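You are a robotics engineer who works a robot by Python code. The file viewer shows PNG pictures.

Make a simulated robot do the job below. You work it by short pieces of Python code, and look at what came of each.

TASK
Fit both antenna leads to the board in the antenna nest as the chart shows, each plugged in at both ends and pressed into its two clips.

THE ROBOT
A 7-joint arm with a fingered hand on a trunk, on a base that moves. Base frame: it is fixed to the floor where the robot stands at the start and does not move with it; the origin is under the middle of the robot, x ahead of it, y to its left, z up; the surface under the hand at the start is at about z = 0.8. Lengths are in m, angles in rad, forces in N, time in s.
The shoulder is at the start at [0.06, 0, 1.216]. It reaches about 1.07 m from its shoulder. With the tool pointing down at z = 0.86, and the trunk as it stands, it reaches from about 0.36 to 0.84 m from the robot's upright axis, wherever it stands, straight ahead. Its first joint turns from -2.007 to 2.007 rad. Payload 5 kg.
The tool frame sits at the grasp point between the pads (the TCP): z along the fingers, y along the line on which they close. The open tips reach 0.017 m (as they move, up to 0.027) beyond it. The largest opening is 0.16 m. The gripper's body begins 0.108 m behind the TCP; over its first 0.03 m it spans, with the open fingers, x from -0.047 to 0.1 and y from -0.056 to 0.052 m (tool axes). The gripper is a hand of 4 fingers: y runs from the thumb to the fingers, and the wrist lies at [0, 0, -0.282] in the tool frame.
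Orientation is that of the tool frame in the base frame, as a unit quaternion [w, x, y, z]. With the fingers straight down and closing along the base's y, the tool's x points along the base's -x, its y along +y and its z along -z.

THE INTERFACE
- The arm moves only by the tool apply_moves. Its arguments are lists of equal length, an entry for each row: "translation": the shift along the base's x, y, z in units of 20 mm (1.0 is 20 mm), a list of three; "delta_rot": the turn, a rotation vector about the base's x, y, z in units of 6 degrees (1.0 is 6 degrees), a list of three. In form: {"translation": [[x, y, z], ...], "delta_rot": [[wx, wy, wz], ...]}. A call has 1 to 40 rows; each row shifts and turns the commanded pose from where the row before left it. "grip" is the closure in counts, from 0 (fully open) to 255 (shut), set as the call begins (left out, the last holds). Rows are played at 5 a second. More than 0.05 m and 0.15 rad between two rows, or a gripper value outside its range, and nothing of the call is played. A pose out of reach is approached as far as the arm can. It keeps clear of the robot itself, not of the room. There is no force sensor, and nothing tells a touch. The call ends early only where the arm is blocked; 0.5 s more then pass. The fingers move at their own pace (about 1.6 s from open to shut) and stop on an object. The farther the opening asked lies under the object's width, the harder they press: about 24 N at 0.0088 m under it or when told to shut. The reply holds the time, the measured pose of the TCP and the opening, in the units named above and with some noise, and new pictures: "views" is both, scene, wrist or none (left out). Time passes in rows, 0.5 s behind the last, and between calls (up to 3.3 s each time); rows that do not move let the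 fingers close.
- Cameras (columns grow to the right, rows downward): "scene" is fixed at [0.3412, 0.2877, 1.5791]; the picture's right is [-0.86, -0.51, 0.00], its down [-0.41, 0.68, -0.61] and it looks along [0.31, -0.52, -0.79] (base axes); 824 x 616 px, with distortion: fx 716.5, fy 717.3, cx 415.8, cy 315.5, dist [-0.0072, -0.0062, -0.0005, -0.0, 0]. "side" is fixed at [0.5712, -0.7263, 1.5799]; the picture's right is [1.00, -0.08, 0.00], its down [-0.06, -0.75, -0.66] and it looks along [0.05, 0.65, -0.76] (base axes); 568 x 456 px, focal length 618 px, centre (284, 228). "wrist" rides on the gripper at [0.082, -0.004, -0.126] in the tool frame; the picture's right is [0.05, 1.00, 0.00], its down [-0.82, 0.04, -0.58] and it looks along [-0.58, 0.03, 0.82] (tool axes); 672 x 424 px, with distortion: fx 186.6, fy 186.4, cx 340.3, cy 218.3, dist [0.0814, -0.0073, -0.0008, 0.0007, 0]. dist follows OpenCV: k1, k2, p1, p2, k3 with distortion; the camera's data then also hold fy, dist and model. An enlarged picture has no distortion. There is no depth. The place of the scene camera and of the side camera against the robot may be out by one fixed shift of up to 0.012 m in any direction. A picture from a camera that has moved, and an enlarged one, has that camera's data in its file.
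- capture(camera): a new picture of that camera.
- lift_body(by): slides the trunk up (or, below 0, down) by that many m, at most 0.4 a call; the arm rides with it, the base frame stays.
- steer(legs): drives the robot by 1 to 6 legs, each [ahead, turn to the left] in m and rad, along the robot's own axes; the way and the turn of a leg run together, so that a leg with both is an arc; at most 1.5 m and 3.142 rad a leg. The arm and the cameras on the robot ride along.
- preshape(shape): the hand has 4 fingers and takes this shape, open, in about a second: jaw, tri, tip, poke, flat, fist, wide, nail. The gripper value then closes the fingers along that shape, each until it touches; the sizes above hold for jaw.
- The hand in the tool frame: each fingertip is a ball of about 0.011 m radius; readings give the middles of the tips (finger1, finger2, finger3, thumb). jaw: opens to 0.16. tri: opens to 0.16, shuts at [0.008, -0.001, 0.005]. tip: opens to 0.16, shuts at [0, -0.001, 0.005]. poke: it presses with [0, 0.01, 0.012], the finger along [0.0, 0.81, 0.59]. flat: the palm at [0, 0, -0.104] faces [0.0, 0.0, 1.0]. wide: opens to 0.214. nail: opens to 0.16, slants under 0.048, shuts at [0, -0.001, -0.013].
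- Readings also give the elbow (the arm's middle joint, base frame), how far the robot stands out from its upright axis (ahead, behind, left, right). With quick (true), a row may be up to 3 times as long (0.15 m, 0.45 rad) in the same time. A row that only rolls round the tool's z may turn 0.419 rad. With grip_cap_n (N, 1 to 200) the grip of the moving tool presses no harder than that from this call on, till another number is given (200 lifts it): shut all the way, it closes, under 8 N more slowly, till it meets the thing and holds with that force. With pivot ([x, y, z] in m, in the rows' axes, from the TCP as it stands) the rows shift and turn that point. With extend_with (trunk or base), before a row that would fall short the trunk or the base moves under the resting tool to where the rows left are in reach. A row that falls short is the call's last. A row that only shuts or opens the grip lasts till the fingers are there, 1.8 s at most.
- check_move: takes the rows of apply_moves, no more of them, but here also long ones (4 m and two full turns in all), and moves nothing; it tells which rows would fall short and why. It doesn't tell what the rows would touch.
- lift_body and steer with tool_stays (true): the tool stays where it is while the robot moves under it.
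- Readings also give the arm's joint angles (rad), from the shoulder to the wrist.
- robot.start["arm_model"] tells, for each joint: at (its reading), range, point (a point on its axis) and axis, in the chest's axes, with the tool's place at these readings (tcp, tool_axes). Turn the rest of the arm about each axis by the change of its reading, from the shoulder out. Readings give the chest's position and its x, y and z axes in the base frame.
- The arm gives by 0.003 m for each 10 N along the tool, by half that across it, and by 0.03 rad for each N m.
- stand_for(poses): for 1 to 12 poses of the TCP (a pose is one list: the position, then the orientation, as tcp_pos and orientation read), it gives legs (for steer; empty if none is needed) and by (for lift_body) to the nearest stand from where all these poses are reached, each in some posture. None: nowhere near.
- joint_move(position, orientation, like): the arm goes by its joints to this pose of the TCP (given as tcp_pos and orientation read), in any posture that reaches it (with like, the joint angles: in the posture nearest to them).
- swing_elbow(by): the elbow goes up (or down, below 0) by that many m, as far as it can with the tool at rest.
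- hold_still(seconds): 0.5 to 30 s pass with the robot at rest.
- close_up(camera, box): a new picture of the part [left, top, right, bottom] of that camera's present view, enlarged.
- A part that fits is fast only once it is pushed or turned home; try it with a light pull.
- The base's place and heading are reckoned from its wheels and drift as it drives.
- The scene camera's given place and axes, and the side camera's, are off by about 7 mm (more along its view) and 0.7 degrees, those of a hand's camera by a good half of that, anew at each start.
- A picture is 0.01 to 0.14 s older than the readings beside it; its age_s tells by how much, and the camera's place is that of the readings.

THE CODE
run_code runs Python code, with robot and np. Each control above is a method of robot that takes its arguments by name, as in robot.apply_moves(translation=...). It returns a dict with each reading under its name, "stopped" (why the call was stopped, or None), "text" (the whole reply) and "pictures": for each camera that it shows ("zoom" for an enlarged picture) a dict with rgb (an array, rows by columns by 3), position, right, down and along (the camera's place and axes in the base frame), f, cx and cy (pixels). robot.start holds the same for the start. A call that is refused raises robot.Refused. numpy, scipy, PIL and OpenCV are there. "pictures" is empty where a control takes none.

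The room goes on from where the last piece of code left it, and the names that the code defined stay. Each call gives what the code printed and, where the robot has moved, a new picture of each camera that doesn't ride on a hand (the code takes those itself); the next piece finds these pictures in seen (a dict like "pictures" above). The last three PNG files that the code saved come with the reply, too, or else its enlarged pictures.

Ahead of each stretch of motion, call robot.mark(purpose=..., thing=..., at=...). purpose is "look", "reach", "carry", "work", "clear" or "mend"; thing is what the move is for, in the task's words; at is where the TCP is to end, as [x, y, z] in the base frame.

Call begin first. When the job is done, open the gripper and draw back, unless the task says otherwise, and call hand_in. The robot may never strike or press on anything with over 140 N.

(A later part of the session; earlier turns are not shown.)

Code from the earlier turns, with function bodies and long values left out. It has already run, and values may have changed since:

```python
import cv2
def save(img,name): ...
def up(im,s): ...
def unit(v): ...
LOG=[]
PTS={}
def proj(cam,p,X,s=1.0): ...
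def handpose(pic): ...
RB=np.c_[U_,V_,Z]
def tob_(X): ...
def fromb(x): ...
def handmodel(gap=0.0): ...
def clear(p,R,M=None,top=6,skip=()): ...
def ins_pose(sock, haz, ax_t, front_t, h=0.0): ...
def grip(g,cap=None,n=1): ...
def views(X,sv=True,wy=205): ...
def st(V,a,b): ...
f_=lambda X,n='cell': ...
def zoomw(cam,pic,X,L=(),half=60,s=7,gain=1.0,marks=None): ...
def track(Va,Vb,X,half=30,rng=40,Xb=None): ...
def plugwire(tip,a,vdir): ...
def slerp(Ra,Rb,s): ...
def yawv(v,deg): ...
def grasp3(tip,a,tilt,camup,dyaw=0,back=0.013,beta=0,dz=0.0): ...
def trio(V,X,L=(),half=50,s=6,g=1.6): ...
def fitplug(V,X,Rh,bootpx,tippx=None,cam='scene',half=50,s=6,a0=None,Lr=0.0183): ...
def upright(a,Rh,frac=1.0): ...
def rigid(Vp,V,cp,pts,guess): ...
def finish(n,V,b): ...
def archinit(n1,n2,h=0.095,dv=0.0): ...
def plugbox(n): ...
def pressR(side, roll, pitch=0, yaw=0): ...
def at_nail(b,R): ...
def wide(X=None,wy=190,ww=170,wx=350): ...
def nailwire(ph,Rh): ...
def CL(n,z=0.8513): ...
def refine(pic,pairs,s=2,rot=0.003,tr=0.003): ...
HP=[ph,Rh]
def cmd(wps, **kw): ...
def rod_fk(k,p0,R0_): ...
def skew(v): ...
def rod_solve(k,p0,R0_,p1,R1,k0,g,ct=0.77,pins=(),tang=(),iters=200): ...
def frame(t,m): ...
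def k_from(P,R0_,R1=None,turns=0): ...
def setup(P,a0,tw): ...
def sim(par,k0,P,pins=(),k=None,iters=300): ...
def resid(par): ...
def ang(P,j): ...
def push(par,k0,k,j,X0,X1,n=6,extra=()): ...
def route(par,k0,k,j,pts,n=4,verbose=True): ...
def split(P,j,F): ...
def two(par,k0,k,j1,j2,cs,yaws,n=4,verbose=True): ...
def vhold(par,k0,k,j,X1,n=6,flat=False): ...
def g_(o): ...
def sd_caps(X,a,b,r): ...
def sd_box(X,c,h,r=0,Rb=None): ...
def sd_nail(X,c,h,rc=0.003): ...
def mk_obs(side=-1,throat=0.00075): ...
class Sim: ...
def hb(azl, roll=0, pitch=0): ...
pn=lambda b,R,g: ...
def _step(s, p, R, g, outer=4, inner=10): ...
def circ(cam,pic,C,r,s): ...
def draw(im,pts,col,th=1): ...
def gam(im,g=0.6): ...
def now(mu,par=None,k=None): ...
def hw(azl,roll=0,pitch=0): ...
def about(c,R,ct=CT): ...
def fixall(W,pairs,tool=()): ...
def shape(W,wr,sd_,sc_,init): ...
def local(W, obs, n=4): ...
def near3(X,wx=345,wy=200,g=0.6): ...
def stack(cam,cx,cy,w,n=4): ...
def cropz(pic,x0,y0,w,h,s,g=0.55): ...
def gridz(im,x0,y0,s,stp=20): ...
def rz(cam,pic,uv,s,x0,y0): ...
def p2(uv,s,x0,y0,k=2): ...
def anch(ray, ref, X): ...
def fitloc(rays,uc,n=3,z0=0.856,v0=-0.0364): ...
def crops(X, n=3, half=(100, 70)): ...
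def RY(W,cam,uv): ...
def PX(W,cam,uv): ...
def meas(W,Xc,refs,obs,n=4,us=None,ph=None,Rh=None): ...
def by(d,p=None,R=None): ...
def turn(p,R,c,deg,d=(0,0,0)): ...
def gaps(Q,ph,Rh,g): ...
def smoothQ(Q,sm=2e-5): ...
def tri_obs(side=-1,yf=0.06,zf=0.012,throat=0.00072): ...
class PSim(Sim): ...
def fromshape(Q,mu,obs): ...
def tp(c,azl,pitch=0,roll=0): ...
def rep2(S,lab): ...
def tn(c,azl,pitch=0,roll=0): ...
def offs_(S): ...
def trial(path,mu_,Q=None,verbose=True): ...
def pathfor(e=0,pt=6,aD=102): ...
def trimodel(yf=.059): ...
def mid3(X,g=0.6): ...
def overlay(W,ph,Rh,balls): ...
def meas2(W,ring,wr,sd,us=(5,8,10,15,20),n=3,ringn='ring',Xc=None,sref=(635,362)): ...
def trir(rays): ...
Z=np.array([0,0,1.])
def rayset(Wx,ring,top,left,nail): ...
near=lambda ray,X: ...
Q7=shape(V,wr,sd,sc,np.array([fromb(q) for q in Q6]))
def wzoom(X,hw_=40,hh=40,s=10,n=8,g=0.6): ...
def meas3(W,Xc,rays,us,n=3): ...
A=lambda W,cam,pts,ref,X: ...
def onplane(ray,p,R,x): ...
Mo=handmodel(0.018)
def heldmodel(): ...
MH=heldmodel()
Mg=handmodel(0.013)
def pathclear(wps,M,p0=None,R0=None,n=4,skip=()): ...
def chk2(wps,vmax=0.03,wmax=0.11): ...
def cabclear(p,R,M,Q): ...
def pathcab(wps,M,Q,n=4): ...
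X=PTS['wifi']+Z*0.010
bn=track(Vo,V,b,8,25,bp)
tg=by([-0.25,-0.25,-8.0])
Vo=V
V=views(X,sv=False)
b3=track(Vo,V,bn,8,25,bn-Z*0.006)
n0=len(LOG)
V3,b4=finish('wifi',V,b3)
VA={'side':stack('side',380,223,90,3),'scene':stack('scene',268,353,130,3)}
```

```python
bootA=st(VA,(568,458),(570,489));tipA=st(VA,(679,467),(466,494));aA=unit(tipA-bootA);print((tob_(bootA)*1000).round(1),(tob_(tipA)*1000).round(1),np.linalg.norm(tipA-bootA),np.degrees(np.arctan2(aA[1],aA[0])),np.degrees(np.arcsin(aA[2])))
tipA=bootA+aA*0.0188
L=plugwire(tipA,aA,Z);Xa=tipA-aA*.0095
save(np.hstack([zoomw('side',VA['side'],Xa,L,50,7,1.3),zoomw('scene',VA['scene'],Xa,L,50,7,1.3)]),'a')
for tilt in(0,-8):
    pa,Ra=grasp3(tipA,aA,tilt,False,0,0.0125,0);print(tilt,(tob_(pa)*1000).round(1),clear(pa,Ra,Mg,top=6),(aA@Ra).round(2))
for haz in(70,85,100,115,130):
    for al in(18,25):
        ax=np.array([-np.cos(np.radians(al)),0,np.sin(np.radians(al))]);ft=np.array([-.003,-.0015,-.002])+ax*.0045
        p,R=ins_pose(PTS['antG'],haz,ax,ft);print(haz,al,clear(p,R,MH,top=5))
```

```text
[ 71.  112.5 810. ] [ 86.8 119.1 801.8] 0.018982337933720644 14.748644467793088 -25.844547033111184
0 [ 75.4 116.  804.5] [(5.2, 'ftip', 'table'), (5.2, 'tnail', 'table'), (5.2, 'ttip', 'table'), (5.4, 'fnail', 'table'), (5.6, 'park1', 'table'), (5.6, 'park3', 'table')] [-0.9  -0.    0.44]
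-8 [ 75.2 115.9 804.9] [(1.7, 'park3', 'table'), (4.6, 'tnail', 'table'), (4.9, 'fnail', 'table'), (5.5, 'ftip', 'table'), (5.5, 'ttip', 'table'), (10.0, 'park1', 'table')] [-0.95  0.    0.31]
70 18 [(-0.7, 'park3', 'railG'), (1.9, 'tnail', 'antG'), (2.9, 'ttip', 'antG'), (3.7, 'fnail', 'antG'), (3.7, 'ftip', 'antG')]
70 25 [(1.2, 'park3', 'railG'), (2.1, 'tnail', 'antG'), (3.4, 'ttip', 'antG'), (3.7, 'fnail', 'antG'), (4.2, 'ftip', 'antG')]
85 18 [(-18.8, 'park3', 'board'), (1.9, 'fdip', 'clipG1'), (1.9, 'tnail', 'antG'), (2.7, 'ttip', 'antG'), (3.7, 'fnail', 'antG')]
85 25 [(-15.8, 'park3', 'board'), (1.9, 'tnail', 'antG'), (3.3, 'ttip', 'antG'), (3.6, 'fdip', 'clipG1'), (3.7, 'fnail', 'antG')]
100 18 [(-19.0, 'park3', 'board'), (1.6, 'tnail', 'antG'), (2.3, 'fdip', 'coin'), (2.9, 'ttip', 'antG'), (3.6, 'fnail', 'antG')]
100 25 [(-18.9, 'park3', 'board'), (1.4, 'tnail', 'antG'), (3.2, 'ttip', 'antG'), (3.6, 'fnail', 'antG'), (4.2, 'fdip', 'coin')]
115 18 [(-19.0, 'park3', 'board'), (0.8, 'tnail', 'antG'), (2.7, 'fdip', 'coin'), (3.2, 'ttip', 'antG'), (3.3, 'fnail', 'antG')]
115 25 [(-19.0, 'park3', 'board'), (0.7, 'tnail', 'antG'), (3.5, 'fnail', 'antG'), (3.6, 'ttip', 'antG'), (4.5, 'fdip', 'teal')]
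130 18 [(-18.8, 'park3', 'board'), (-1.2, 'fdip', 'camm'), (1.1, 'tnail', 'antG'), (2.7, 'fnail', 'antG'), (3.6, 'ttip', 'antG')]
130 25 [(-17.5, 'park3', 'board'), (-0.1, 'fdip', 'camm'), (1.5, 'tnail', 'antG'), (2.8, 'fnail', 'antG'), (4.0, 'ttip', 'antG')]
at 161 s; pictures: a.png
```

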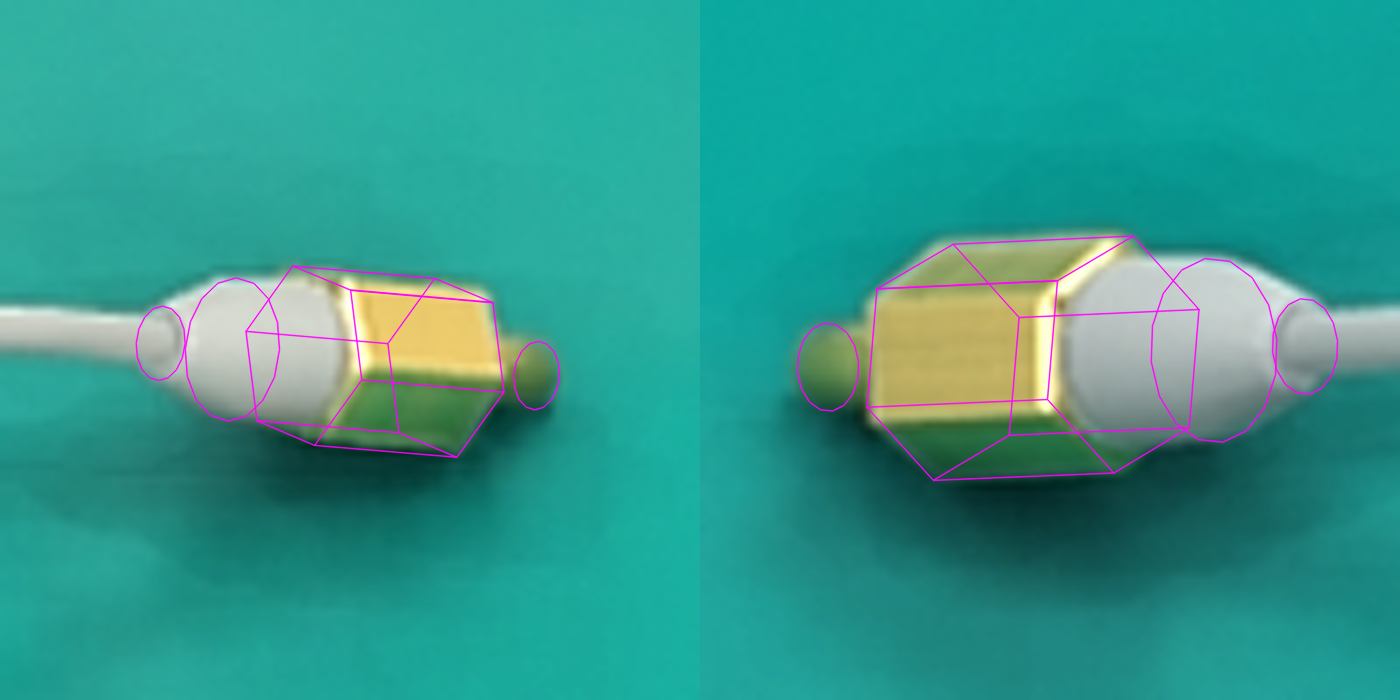

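```python
for dy in(0,-8,-14):
  for beta in(4,9):
    for tilt in(0,5):
      pa,Ra=grasp3(tipA,aA,tilt,True,dy,0.0125,beta);print(dy,beta,tilt,(tob_(pa)*1000).round(1),clear(pa,Ra,Mg,top=4),(aA@Ra).round(2))
for haz in(95,110,125):
    for al in(18,26):
        ax=np.array([np.cos(np.radians(al)),0,np.sin(np.radians(al))]);ft=np.array([.003,-.0015,-.002])+ax*.0045
        p,R=ins_pose(PTS['antG'],haz,ax,ft);print(haz,al,clear(p,R,MH,top=8))
```

```text
0 4 0 [ 76.6 113.1 804.6] [(-1.2, 'park1', 'chart'), (3.9, 'ttip', 'table'), (4.3, 'tnail', 'table'), (6.2, 'fnail', 'table')] [ 0.9  -0.03  0.43]
0 4 5 [ 76.7 113.1 804.3] [(1.0, 'park1', 'chart'), (3.4, 'tnail', 'table'), (3.6, 'ttip', 'table'), (5.6, 'fnail', 'table')] [ 0.86 -0.03  0.51]
0 9 0 [ 76.6 113.  804.7] [(2.3, 'ttip', 'table'), (3.3, 'tnail', 'table'), (5.2, 'park1', 'chart'), (5.5, 'tdip', 'table')] [ 0.9  -0.07  0.43]
0 9 5 [ 76.8 113.  804.5] [(1.9, 'ttip', 'table'), (2.4, 'tnail', 'table'), (4.6, 'tdip', 'table'), (6.6, 'fnail', 'table')] [ 0.86 -0.07  0.51]
-8 4 0 [ 76.2 113.4 804.6] [(3.9, 'ttip', 'table'), (4.3, 'tnail', 'table'), (6.2, 'fnail', 'table'), (6.5, 'ftip', 'table')] [ 0.89 -0.16  0.43]
-8 4 5 [ 76.4 113.4 804.3] [(3.4, 'tnail', 'table'), (3.6, 'ttip', 'table'), (5.6, 'fnail', 'table'), (6.2, 'ftip', 'table')] [ 0.85 -0.16  0.5 ]
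-8 9 0 [ 76.3 113.3 804.7] [(2.3, 'ttip', 'table'), (3.3, 'tnail', 'table'), (5.5, 'tdip', 'table'), (7.2, 'fnail', 'table')] [ 0.89 -0.19  0.41]
-8 9 5 [ 76.4 113.3 804.5] [(1.9, 'ttip', 'table'), (2.4, 'tnail', 'table'), (4.6, 'tdip', 'table'), (6.6, 'fnail', 'table')] [ 0.85 -0.19  0.49]
-14 4 0 [ 76.  113.7 804.6] [(3.9, 'ttip', 'table'), (4.3, 'tnail', 'table'), (6.2, 'fnail', 'table'), (6.5, 'ftip', 'table')] [ 0.87 -0.25  0.42]
-14 4 5 [ 76.1 113.7 804.3] [(3.4, 'tnail', 'table'), (3.6, 'ttip', 'table'), (5.6, 'fnail', 'table'), (6.2, 'ftip', 'table')] [ 0.83 -0.25  0.49]
-14 9 0 [ 76.  113.6 804.7] [(2.3, 'ttip', 'table'), (3.3, 'tnail', 'table'), (5.5, 'tdip', 'table'), (7.2, 'fnail', 'table')] [ 0.87 -0.28  0.4 ]
-14 9 5 [ 76.2 113.6 804.5] [(1.9, 'ttip', 'table'), (2.4, 'tnail', 'table'), (4.6, 'tdip', 'table'), (6.6, 'fnail', 'table')] [ 0.84 -0.28  0.47]
95 18 [(0.1, 'cam', 'table'), (1.9, 'tnail', 'antG'), (2.5, 'tdip', 'teal'), (2.8, 'ttip', 'antG'), (3.7, 'fnail', 'antG'), (3.7, 'ftip', 'antG'), (13.6, 'park1', 'orange'), (17.7, 'fdip', 'bar')]
95 26 [(2.0, 'tnail', 'antG'), (3.4, 'ttip', 'antG'), (3.7, 'fnail', 'antG'), (3.8, 'tdip', 'teal'), (4.3, 'ftip', 'antG'), (14.4, 'park1', 'orange'), (18.9, 'cam', 'table'), (19.2, 'fdip', 'bar')]
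110 18 [(0.1, 'cam', 'table'), (1.5, 'tnail', 'antG'), (2.3, 'tdip', 'coin'), (3.1, 'ttip', 'antG'), (3.4, 'fnail', 'antG'), (4.0, 'ftip', 'antG'), (16.6, 'fdip', 'bar'), (20.3, 'park1', 'table')]
110 26 [(1.8, 'tnail', 'antG'), (3.3, 'fnail', 'antG'), (3.7, 'ttip', 'antG'), (4.1, 'tdip', 'teal'), (4.5, 'ftip', 'antG'), (18.0, 'fdip', 'bar'), (18.9, 'cam', 'table'), (20.8, 'park1', 'table')]
125 18 [(0.1, 'cam', 'table'), (0.7, 'tnail', 'antG'), (1.0, 'tdip', 'camm'), (3.1, 'fnail', 'antG'), (3.3, 'ttip', 'antG'), (4.7, 'ftip', 'antG'), (17.1, 'fdip', 'bar'), (20.3, 'park1', 'table')]
125 26 [(1.2, 'tnail', 'antG'), (1.7, 'tdip', 'camm'), (3.3, 'fnail', 'antG'), (3.9, 'ttip', 'antG'), (5.0, 'ftip', 'antG'), (18.5, 'fdip', 'bar'), (18.9, 'cam', 'table'), (20.8, 'park1', 'table')]
at 161 s; pictures: none, as the robot has not moved
```

```python
pa,Ra=grasp3(tipA,aA,2,True,-7,0.0125,4);print(clear(pa,Ra,Mg,top=8))
zt=HP[1][:,2]
wps=[(HP[0]-zt*0.014+Z*0.003,HP[1]),(HP[0]-zt*0.03+Z*0.04,HP[1]),(fromb([-.10,.09,.955]),slerp(HP[1],Ra,0.55)),(fromb([.04,.115,.915]),Ra),(pa+Z*0.05,Ra),(pa+Z*0.016,Ra)]
pathclear(wps,Mo);chk2(wps,0.025,0.11)
```

```text
[(3.8, 'ttip', 'table'), (4.0, 'tnail', 'table'), (5.9, 'fnail', 'table'), (6.4, 'ftip', 'table'), (9.2, 'tdip', 'table'), (10.9, 'park1', 'chart'), (13.0, 'park3', 'table'), (17.0, 'fdip', 'table')]
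0 [(6.3, 'fdip', 'board'), (7.6, 'fdip', 'board'), (9.1, 'fdip', 'board'), (11.1, 'fdip', 'board')]
1 [(21.0, 'ttip', 'clampG'), (29.9, 'ttip', 'clampG'), (39.5, 'ttip', 'clampG'), (49.4, 'ttip', 'clampG')]
2 [(63.7, 'ftip', 'clampG'), (75.8, 'park3', 'clampB'), (82.8, 'park3', 'plug_cell'), (92.1, 'park3', 'plug_cell')]
3 [(88.5, 'park3', 'plug_cell'), (90.5, 'park3', 'plug_antB'), (67.5, 'park3', 'plug_antB'), (67.1, 'park3', 'plug_antB')]
4 [(60.4, 'park3', 'plug_antB'), (57.9, 'park3', 'plug_antB'), (52.9, 'park1', 'chart'), (37.2, 'park1', 'chart')]
5 [(32.7, 'park1', 'chart'), (28.2, 'park1', 'chart'), (23.8, 'park1', 'chart'), (19.3, 'park1', 'chart')]
24 rows every row is in reach
fingertips at the last pose, as now bent (base frame): [[0.832, -0.17, 0.835], [0.788, -0.071, 0.832], [0.772, -0.177, 0.832], [0.785, -0.049, 0.833]]
at 161 s; pictures: scene, side
```

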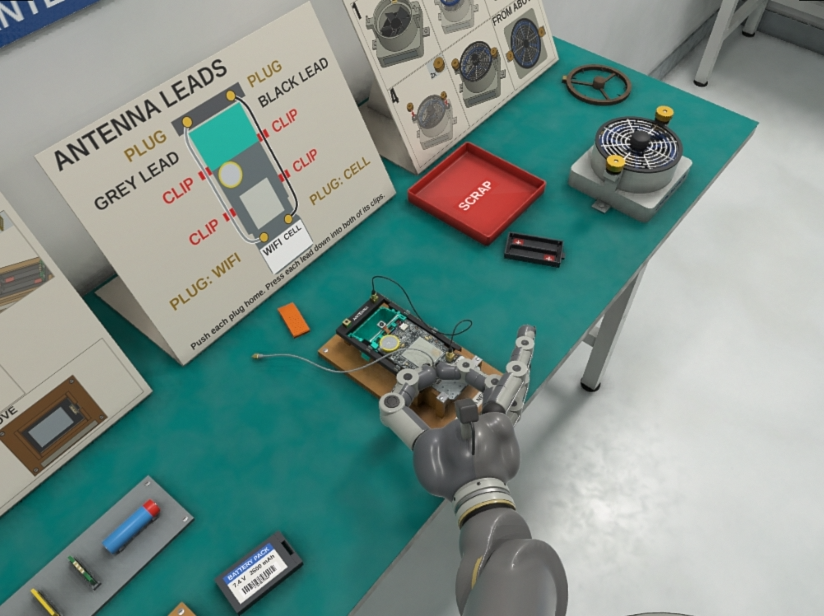

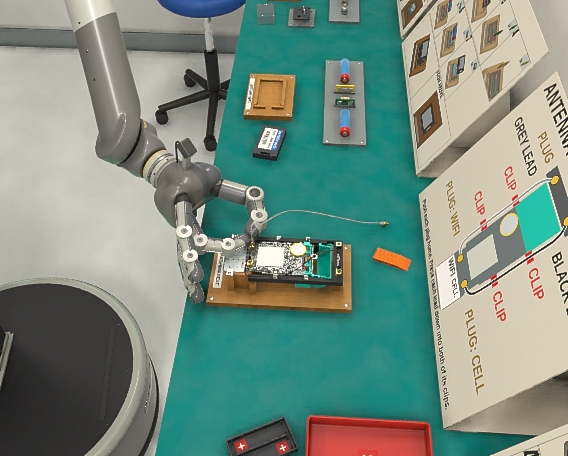

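```python
pathcab(wps,Mo,Q7)
robot.mark(purpose='clear',thing='grey plug in WIFI',at=wps[1][0].round(4).tolist())
r=grip(231,200)
robot.mark(purpose='reach',thing='grey lead, plug for ANTENNA',at=pa.round(4).tolist())
r=cmd(wps,vmax=0.022,wmax=0.11)
V=views(Xa);save(trio(V,Xa,plugwire(tipA,aA,Z),half=60,s=5),'b')
```

```text
0 [(22.0, 'ftip'), (25.4, 'ftip'), (28.7, 'ftip'), (32.2, 'ftip')]
1 [(36.8, 'ftip'), (42.4, 'ftip'), (48.9, 'fnail'), (55.8, 'fnail')]
2 [(63.5, 'ftip'), (69.8, 'park3'), (62.8, 'park3'), (67.0, 'park3')]
3 [(62.6, 'park3'), (50.5, 'park3'), (34.4, 'park3'), (50.7, 'park3')]
4 [(50.5, 'park3'), (53.7, 'park3'), (58.8, 'park3'), (65.5, 'park3')]
5 [(64.8, 'park3'), (64.4, 'park3'), (64.7, 'park3'), (65.2, 'park3')]
t 162.2 stopped None tcp [0.5676, -0.1344, 0.8656] q [0.249, 0.696, -0.292, 0.606] open 0.0145 
 tips [[0.0301, 0.1252, -0.015], [-0.0005, 0.0181, -0.0105], [-0.0305, 0.1235, -0.0143], [0.0005, -0.0203, -0.0148]] 
 joints [-1.065, 1.58, -0.665, 2.138, 1.578, -0.864, 2.4] chest [0.0006, -0.0004, 1.2147]
t 167.8 stopped None tcp [0.7862, -0.0637, 0.8209] q [0.034, 0.997, 0.066, 0.021] open 0.0146 
 tips [[0.0302, 0.124, -0.0148], [-0.0005, 0.0181, -0.0105], [-0.0296, 0.1242, -0.0146], [0.0005, -0.0203, -0.0148]] 
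 joints [0.024, 1.234, -0.082, 0.986, -0.253, 1.021, 1.103] chest [-0.0003, 0.0018, 1.2155]
at 168 s; pictures: scene, side, a.png, c.png, b.png
```

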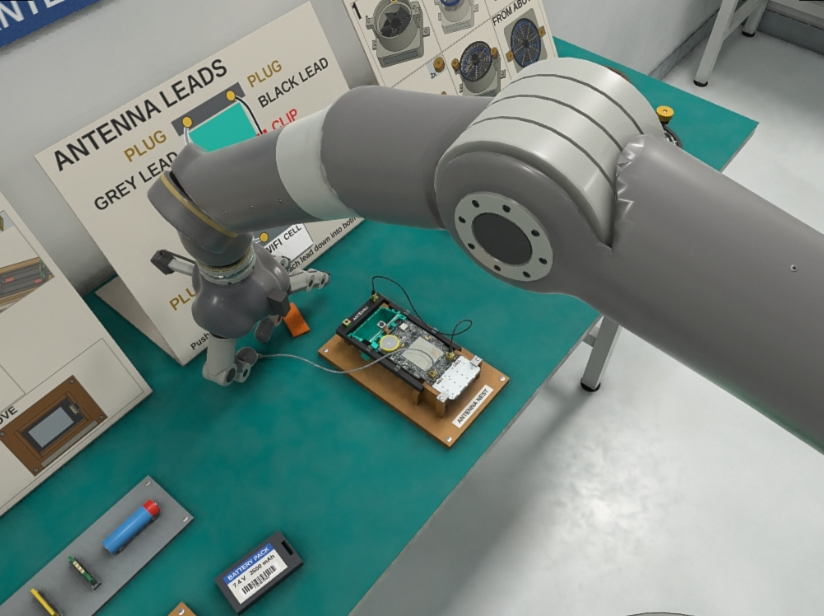

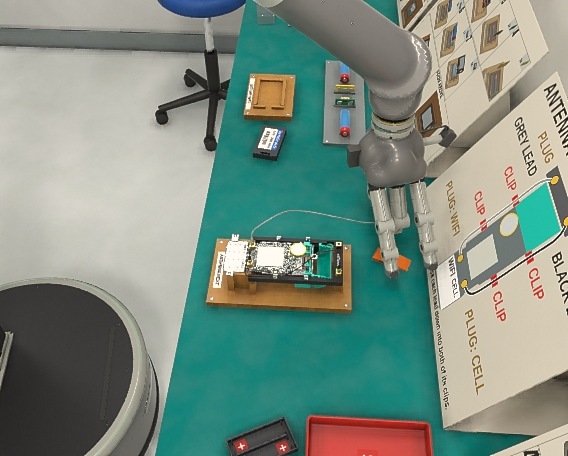

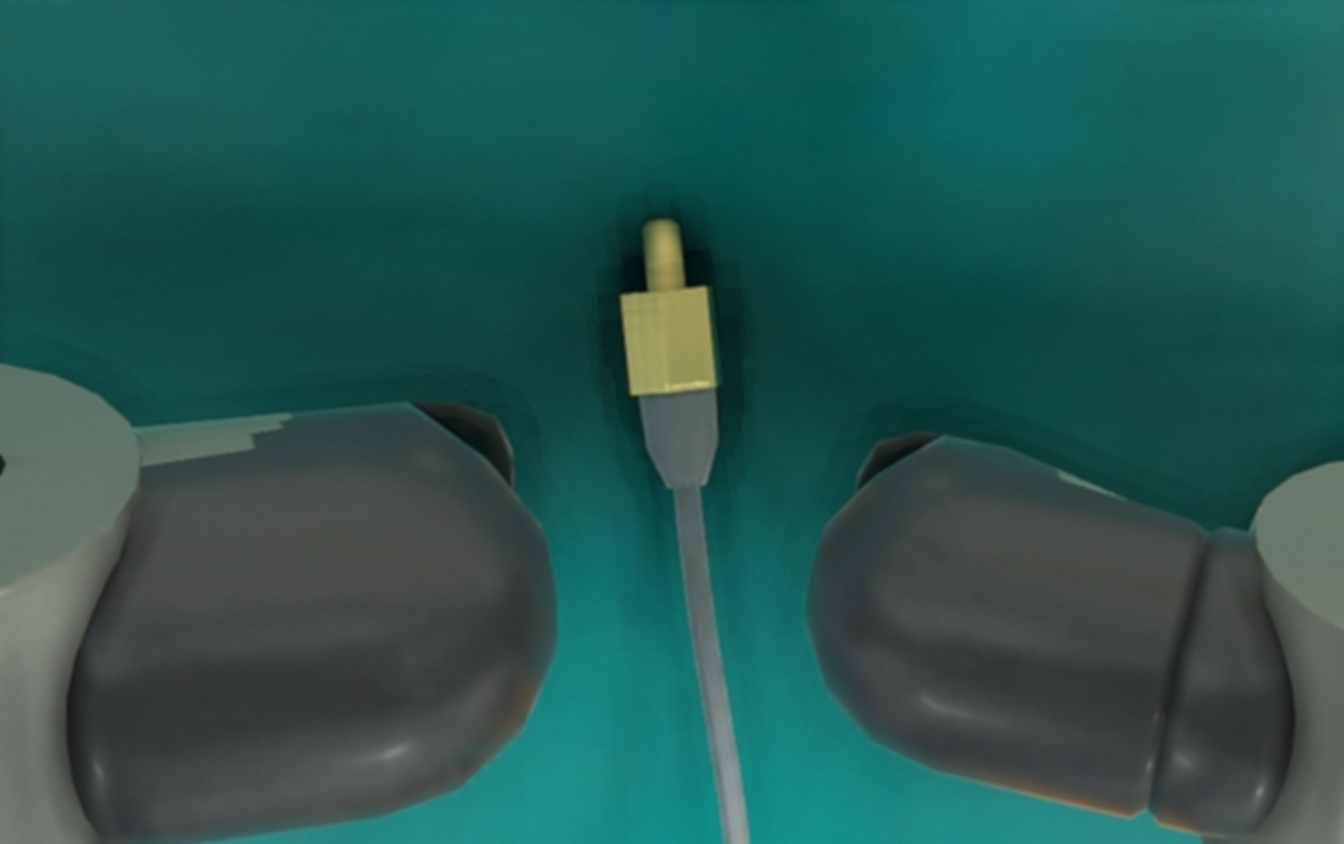

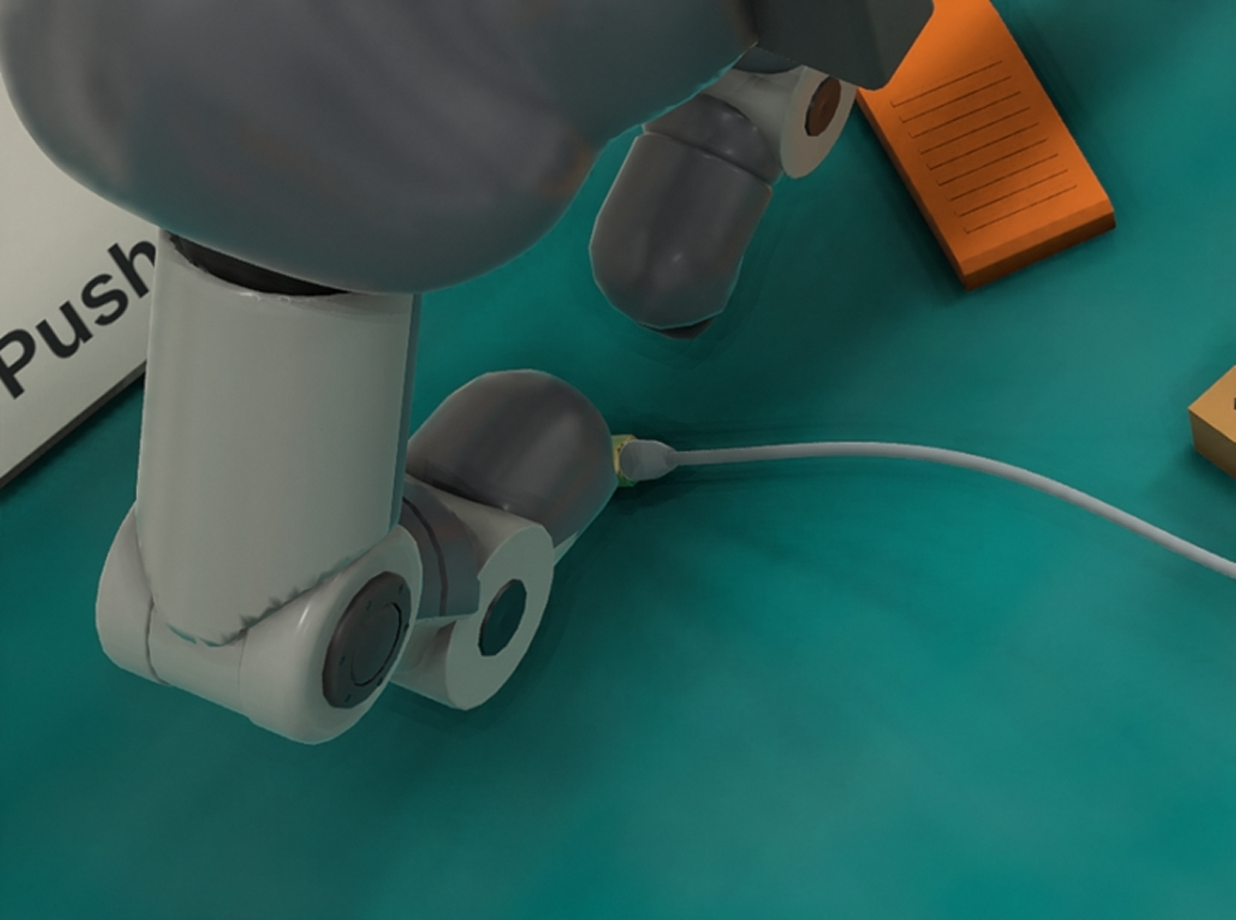

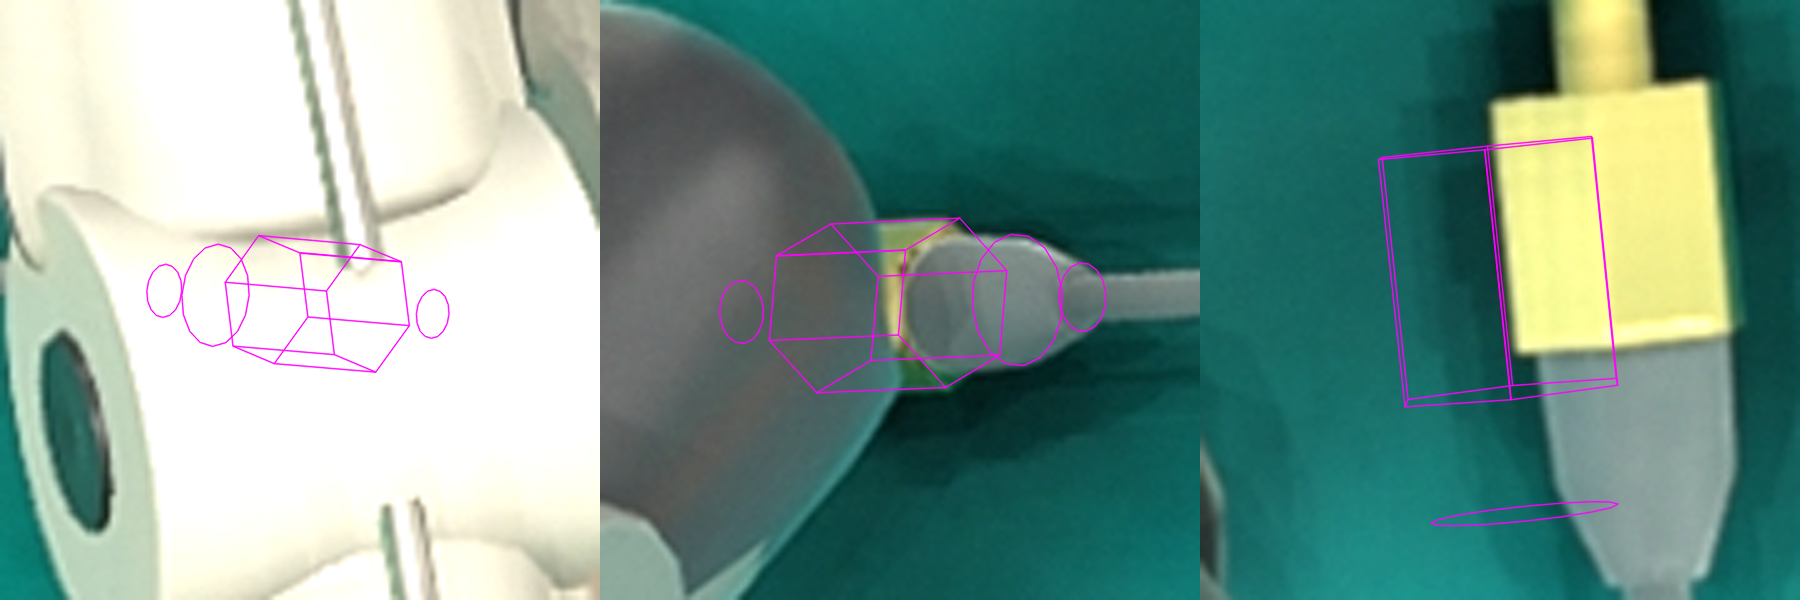

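```python
fT,fF=np.array([0.0003,-.0203,-.0143]),np.array([0,.0175,-.0112])
ph,Rh=fixall(V,[(bootA,(687,486)),(tipA,(661,220))],[('scene',fT,(524,462)),('scene',fF,(667,252))])
print('target - hand (board mm)',(RB.T@(pa-ph)*1000).round(2),'hex in tool',((Xa-ph)@Rh*1000).round(1))
im=up(V['scene']['rgb'],1.5).copy()
for c,r_ in((fT,.013),(fF,.011)): draw(im,circ('scene',V['scene'],ph+Rh@c,r_,1.5),(255,0,0))
Mx=handmodel(0.0135)
for k_ in('fnail','tnail'):
    for q in proj('scene',V['scene'],ph+Mx[k_]@Rh.T,1.5): cv2.circle(im,tuple(int(x) for x in q),3,(255,255,0),-1)
save(im[100:750,350:950],'a')
im=up(V['tips']['rgb'],2).copy();p_,R_h=handpose(V['tips'])
for c,r_ in((fT,.013),(fF,.011)): draw(im,circ('wrist',V['tips'],p_+R_h@c,r_,2),(255,0,0))
for k_ in('fnail','tnail'):
    for q in proj('wrist',V['tips'],p_+Mx[k_]@R_h.T,2): cv2.circle(im,tuple(int(x) for x in q),3,(255,255,0),-1)
save(im,'b')
```

```text
hand fix mm [-1.66  3.2   1.02] [-0.7 -0.9 -0.8  0.3 -2.2  1.1  0.2  1.2]
hand - HP (board mm) [0.12 1.72 0.95]
target - hand (board mm) [ -0.12  -1.72 -16.95] hex in tool [ 1.8 -1.  15.5]
at 168 s; pictures: a.png, b.png
```

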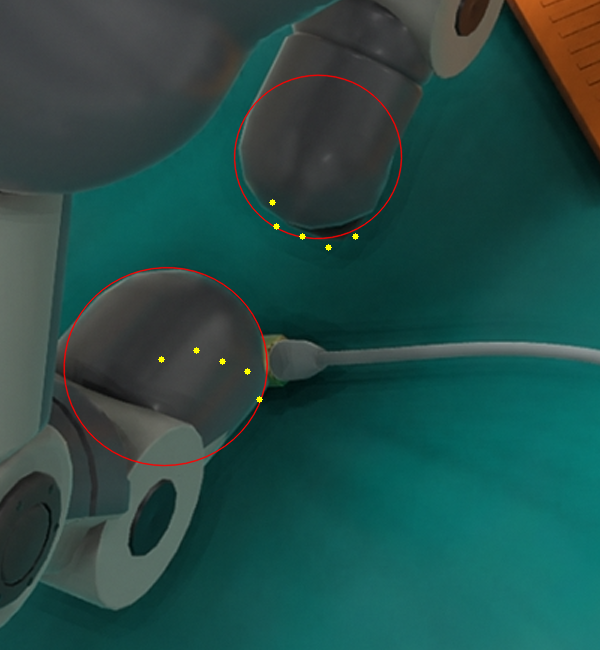

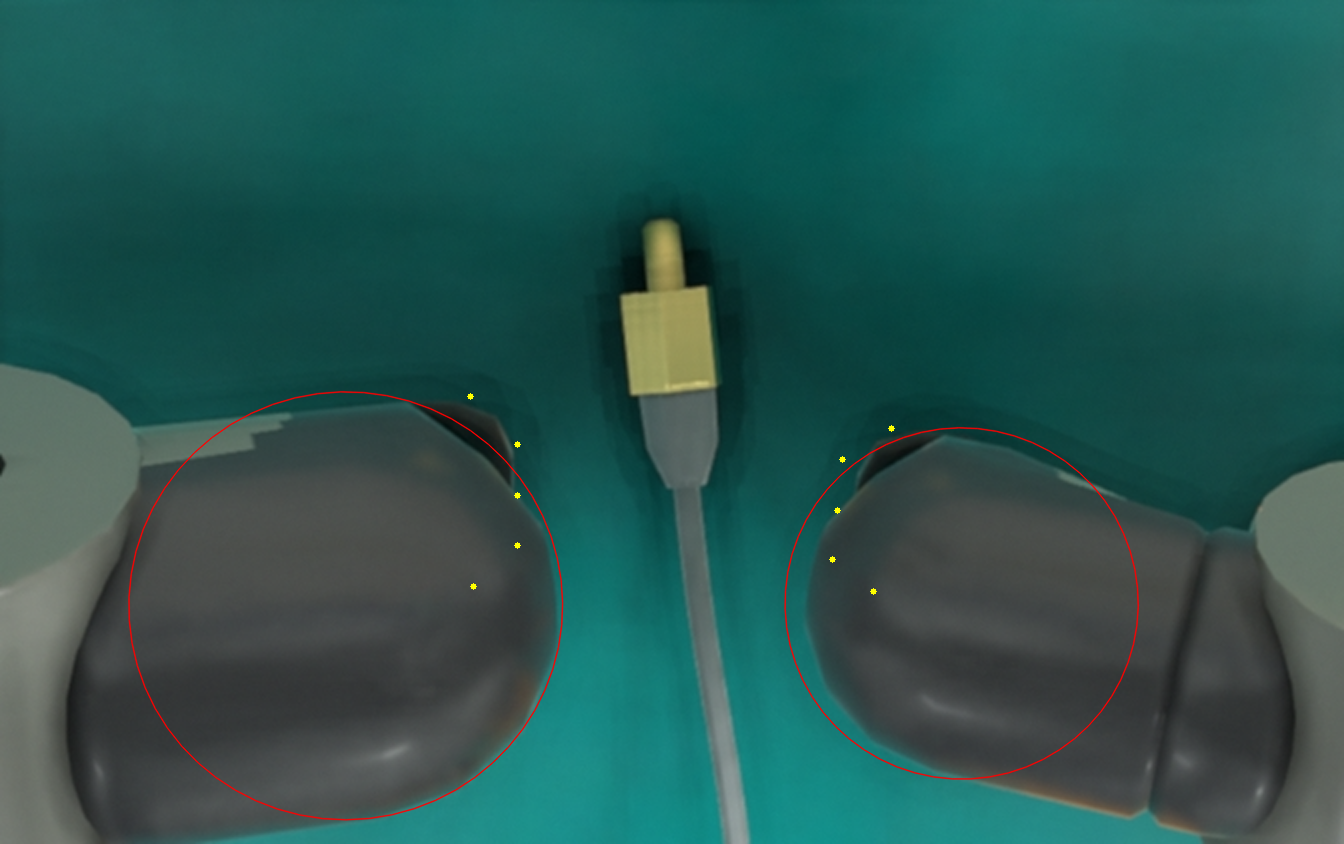

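```python
d=pa-Z*0.0008-ph
r=cmd([(HP[0]+d*[1,1,0]-Z*0.005,Ra),(HP[0]+d,Ra)],vmax=0.005)
V=views(Xa)
```

```text
t 169.3 stopped None tcp [0.7856, -0.0668, 0.8024] q [0.033, 0.997, 0.066, 0.022] open 0.0146 
 tips [[0.0302, 0.124, -0.0148], [-0.0005, 0.0181, -0.0105], [-0.0296, 0.1242, -0.0146], [0.0005, -0.0203, -0.0148]] 
 joints [0.028, 1.267, -0.082, 0.969, -0.246, 1.002, 1.107] chest [-0.0003, 0.0018, 1.2155]
at 169 s; pictures: scene, side, a.png, b.png, c.png
```

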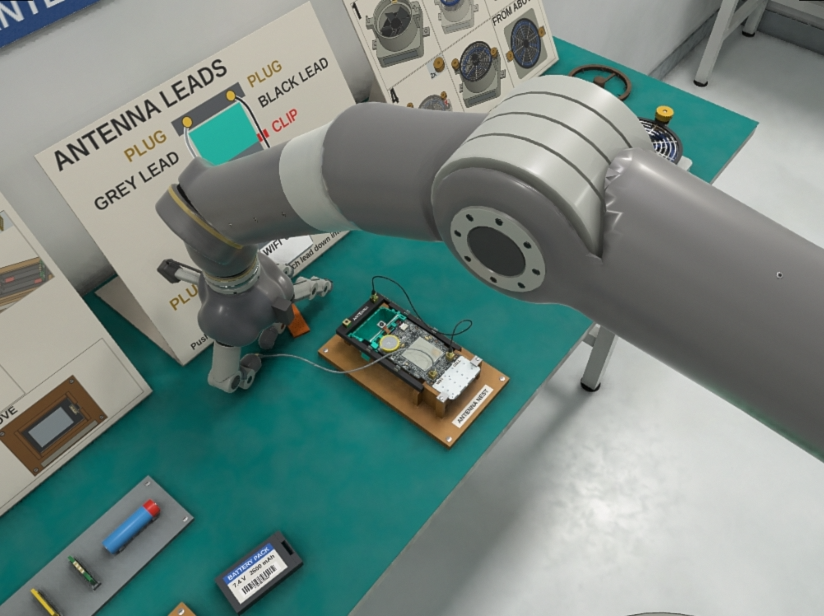

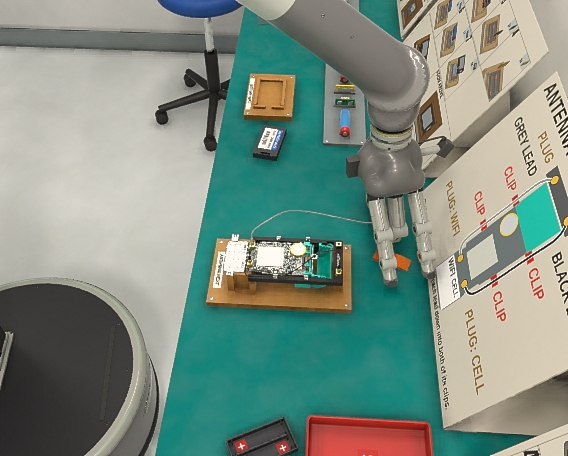

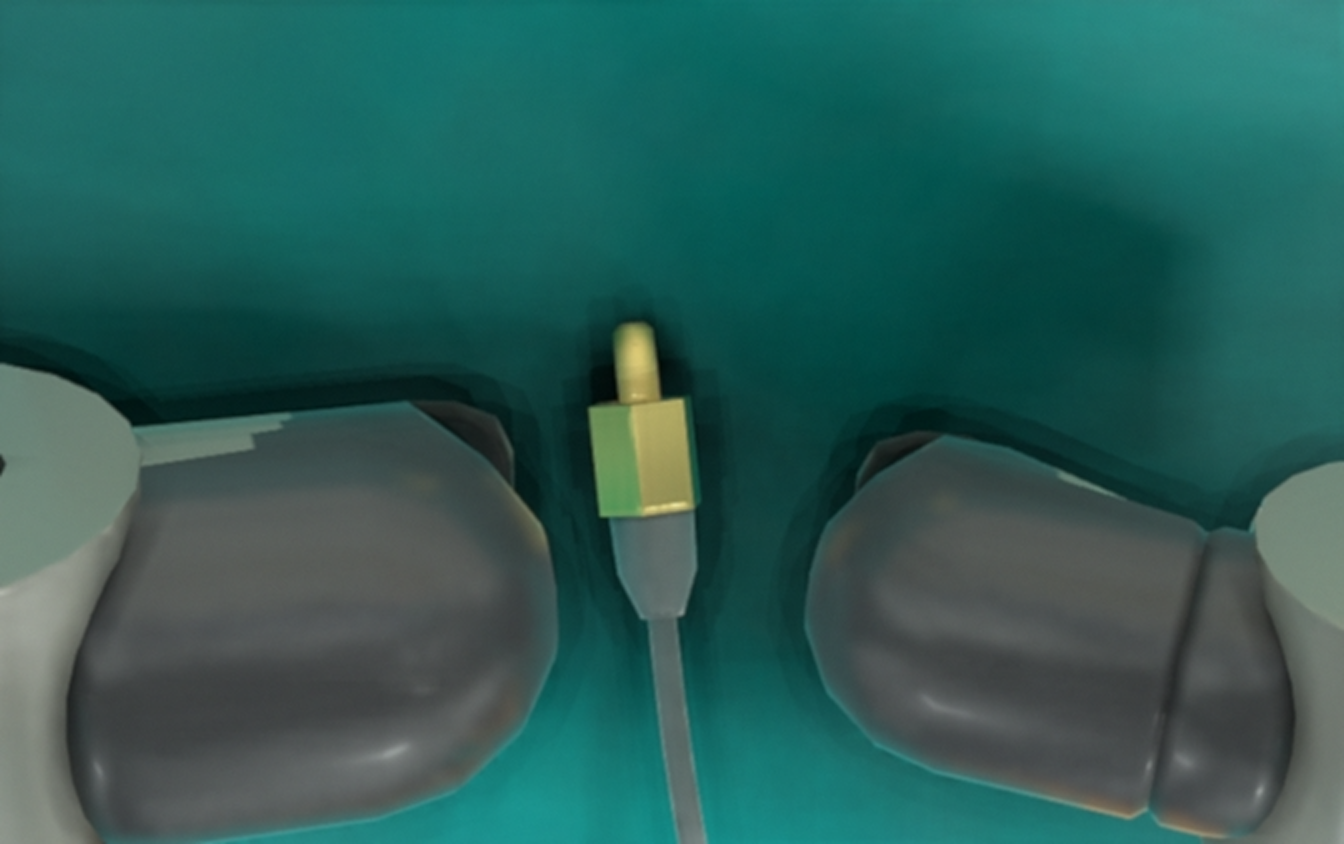

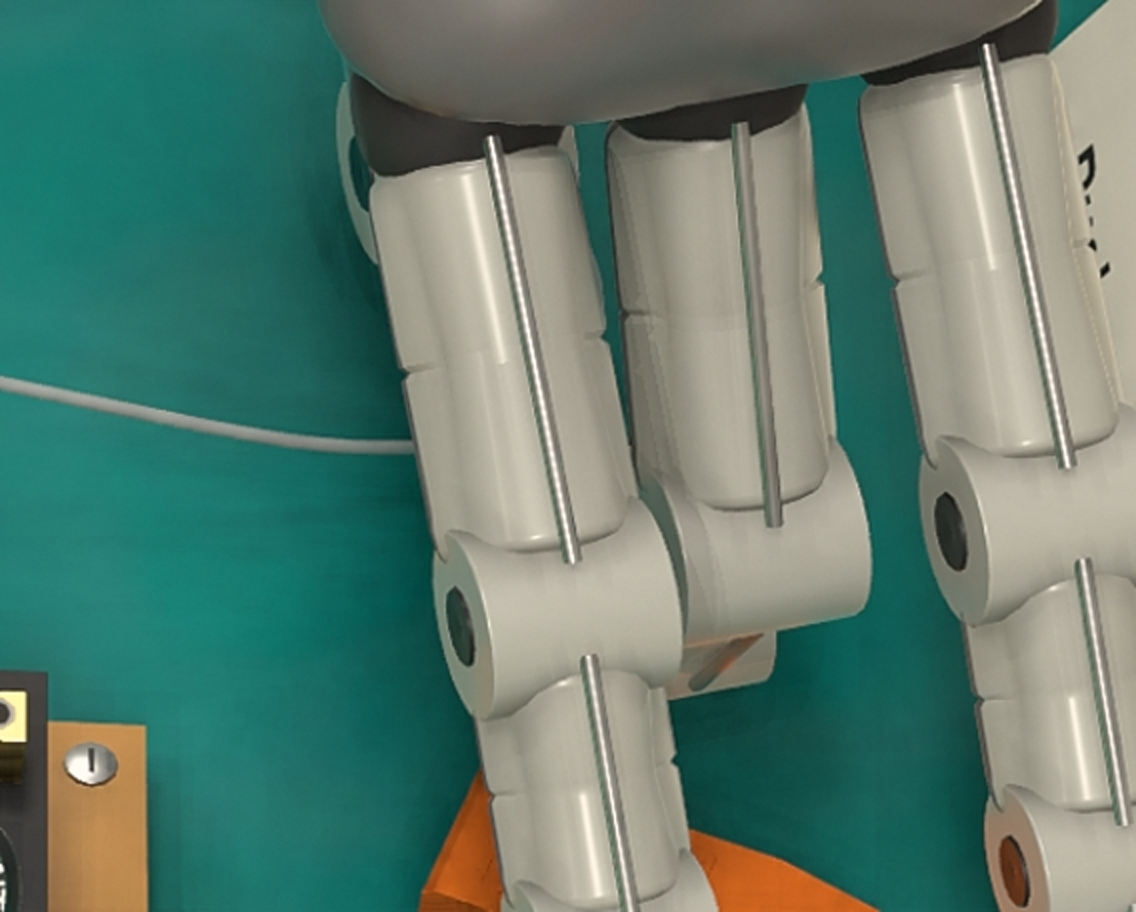

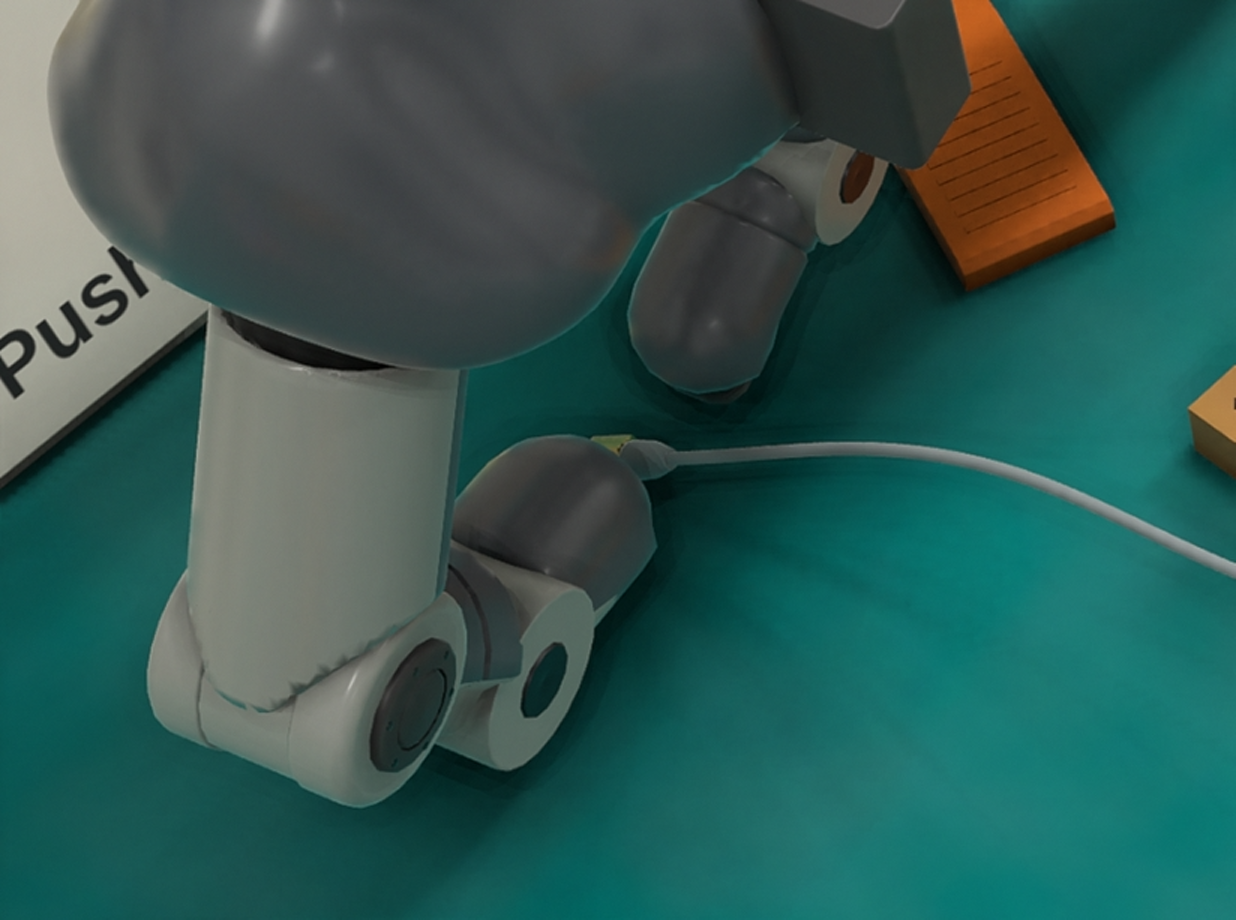

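```python
ph,Rh=fixall(V,[(bootA,(663,617)),(tipA,(634,323))],[('scene',fT,(557,530)),('scene',fF,(706,318))])
hx=(Xa-ph)@Rh*1000;print('hex in tool',hx.round(1))
if abs(hx[0]-3)<1.5 and -3.5<hx[2]<-0.8:
    r=grip(255,5)
    tg=(HP[0]+Z*0.04+RB@[-.012,0,0],Ra)
    robot.mark(purpose='carry',thing='grey lead, plug for ANTENNA',at=tg[0].round(4).tolist())
    r=cmd([(HP[0]+Z*0.02+RB@[-.002,0,0],Ra),tg],vmax=0.008)
    V=views(Xa+Z*0.04+RB@[-.012,0,0])
```

```text
hand fix mm [-1.03  3.83  1.6 ] [-0.2 -0.9 -0.6  0.6 -0.4  0.1 -0.4  1.1]
hand - HP (board mm) [0.14 0.69 0.63]
hex in tool [ 3.3 -2.4 -2.7]
t 170.6 stopped None tcp [0.7856, -0.0666, 0.802] q [0.033, 0.997, 0.066, 0.022] open 0.0003 
 tips [[0.0301, 0.1195, -0.0101], [-0.0007, 0.009, -0.0111], [-0.0301, 0.1207, -0.011], [0.0004, -0.0124, -0.0142]] 
 joints [0.028, 1.267, -0.08, 0.969, -0.246, 1.002, 1.107] chest [-0.0004, 0.0018, 1.2155]
t 172.6 stopped None tcp [0.7744, -0.0639, 0.8429] q [0.033, 0.997, 0.066, 0.022] open 0.0003 
 tips [[0.0303, 0.1013, 0.0018], [-0.0007, 0.009, -0.0111], [-0.0301, 0.1016, 0.001], [0.0004, -0.0124, -0.0142]] 
 joints [0.019, 1.154, -0.086, 1.087, -0.243, 0.995, 1.105] chest [-0.0005, 0.0019, 1.2155]
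at 173 s; pictures: scene, side, a.png, b.png, c.png
```

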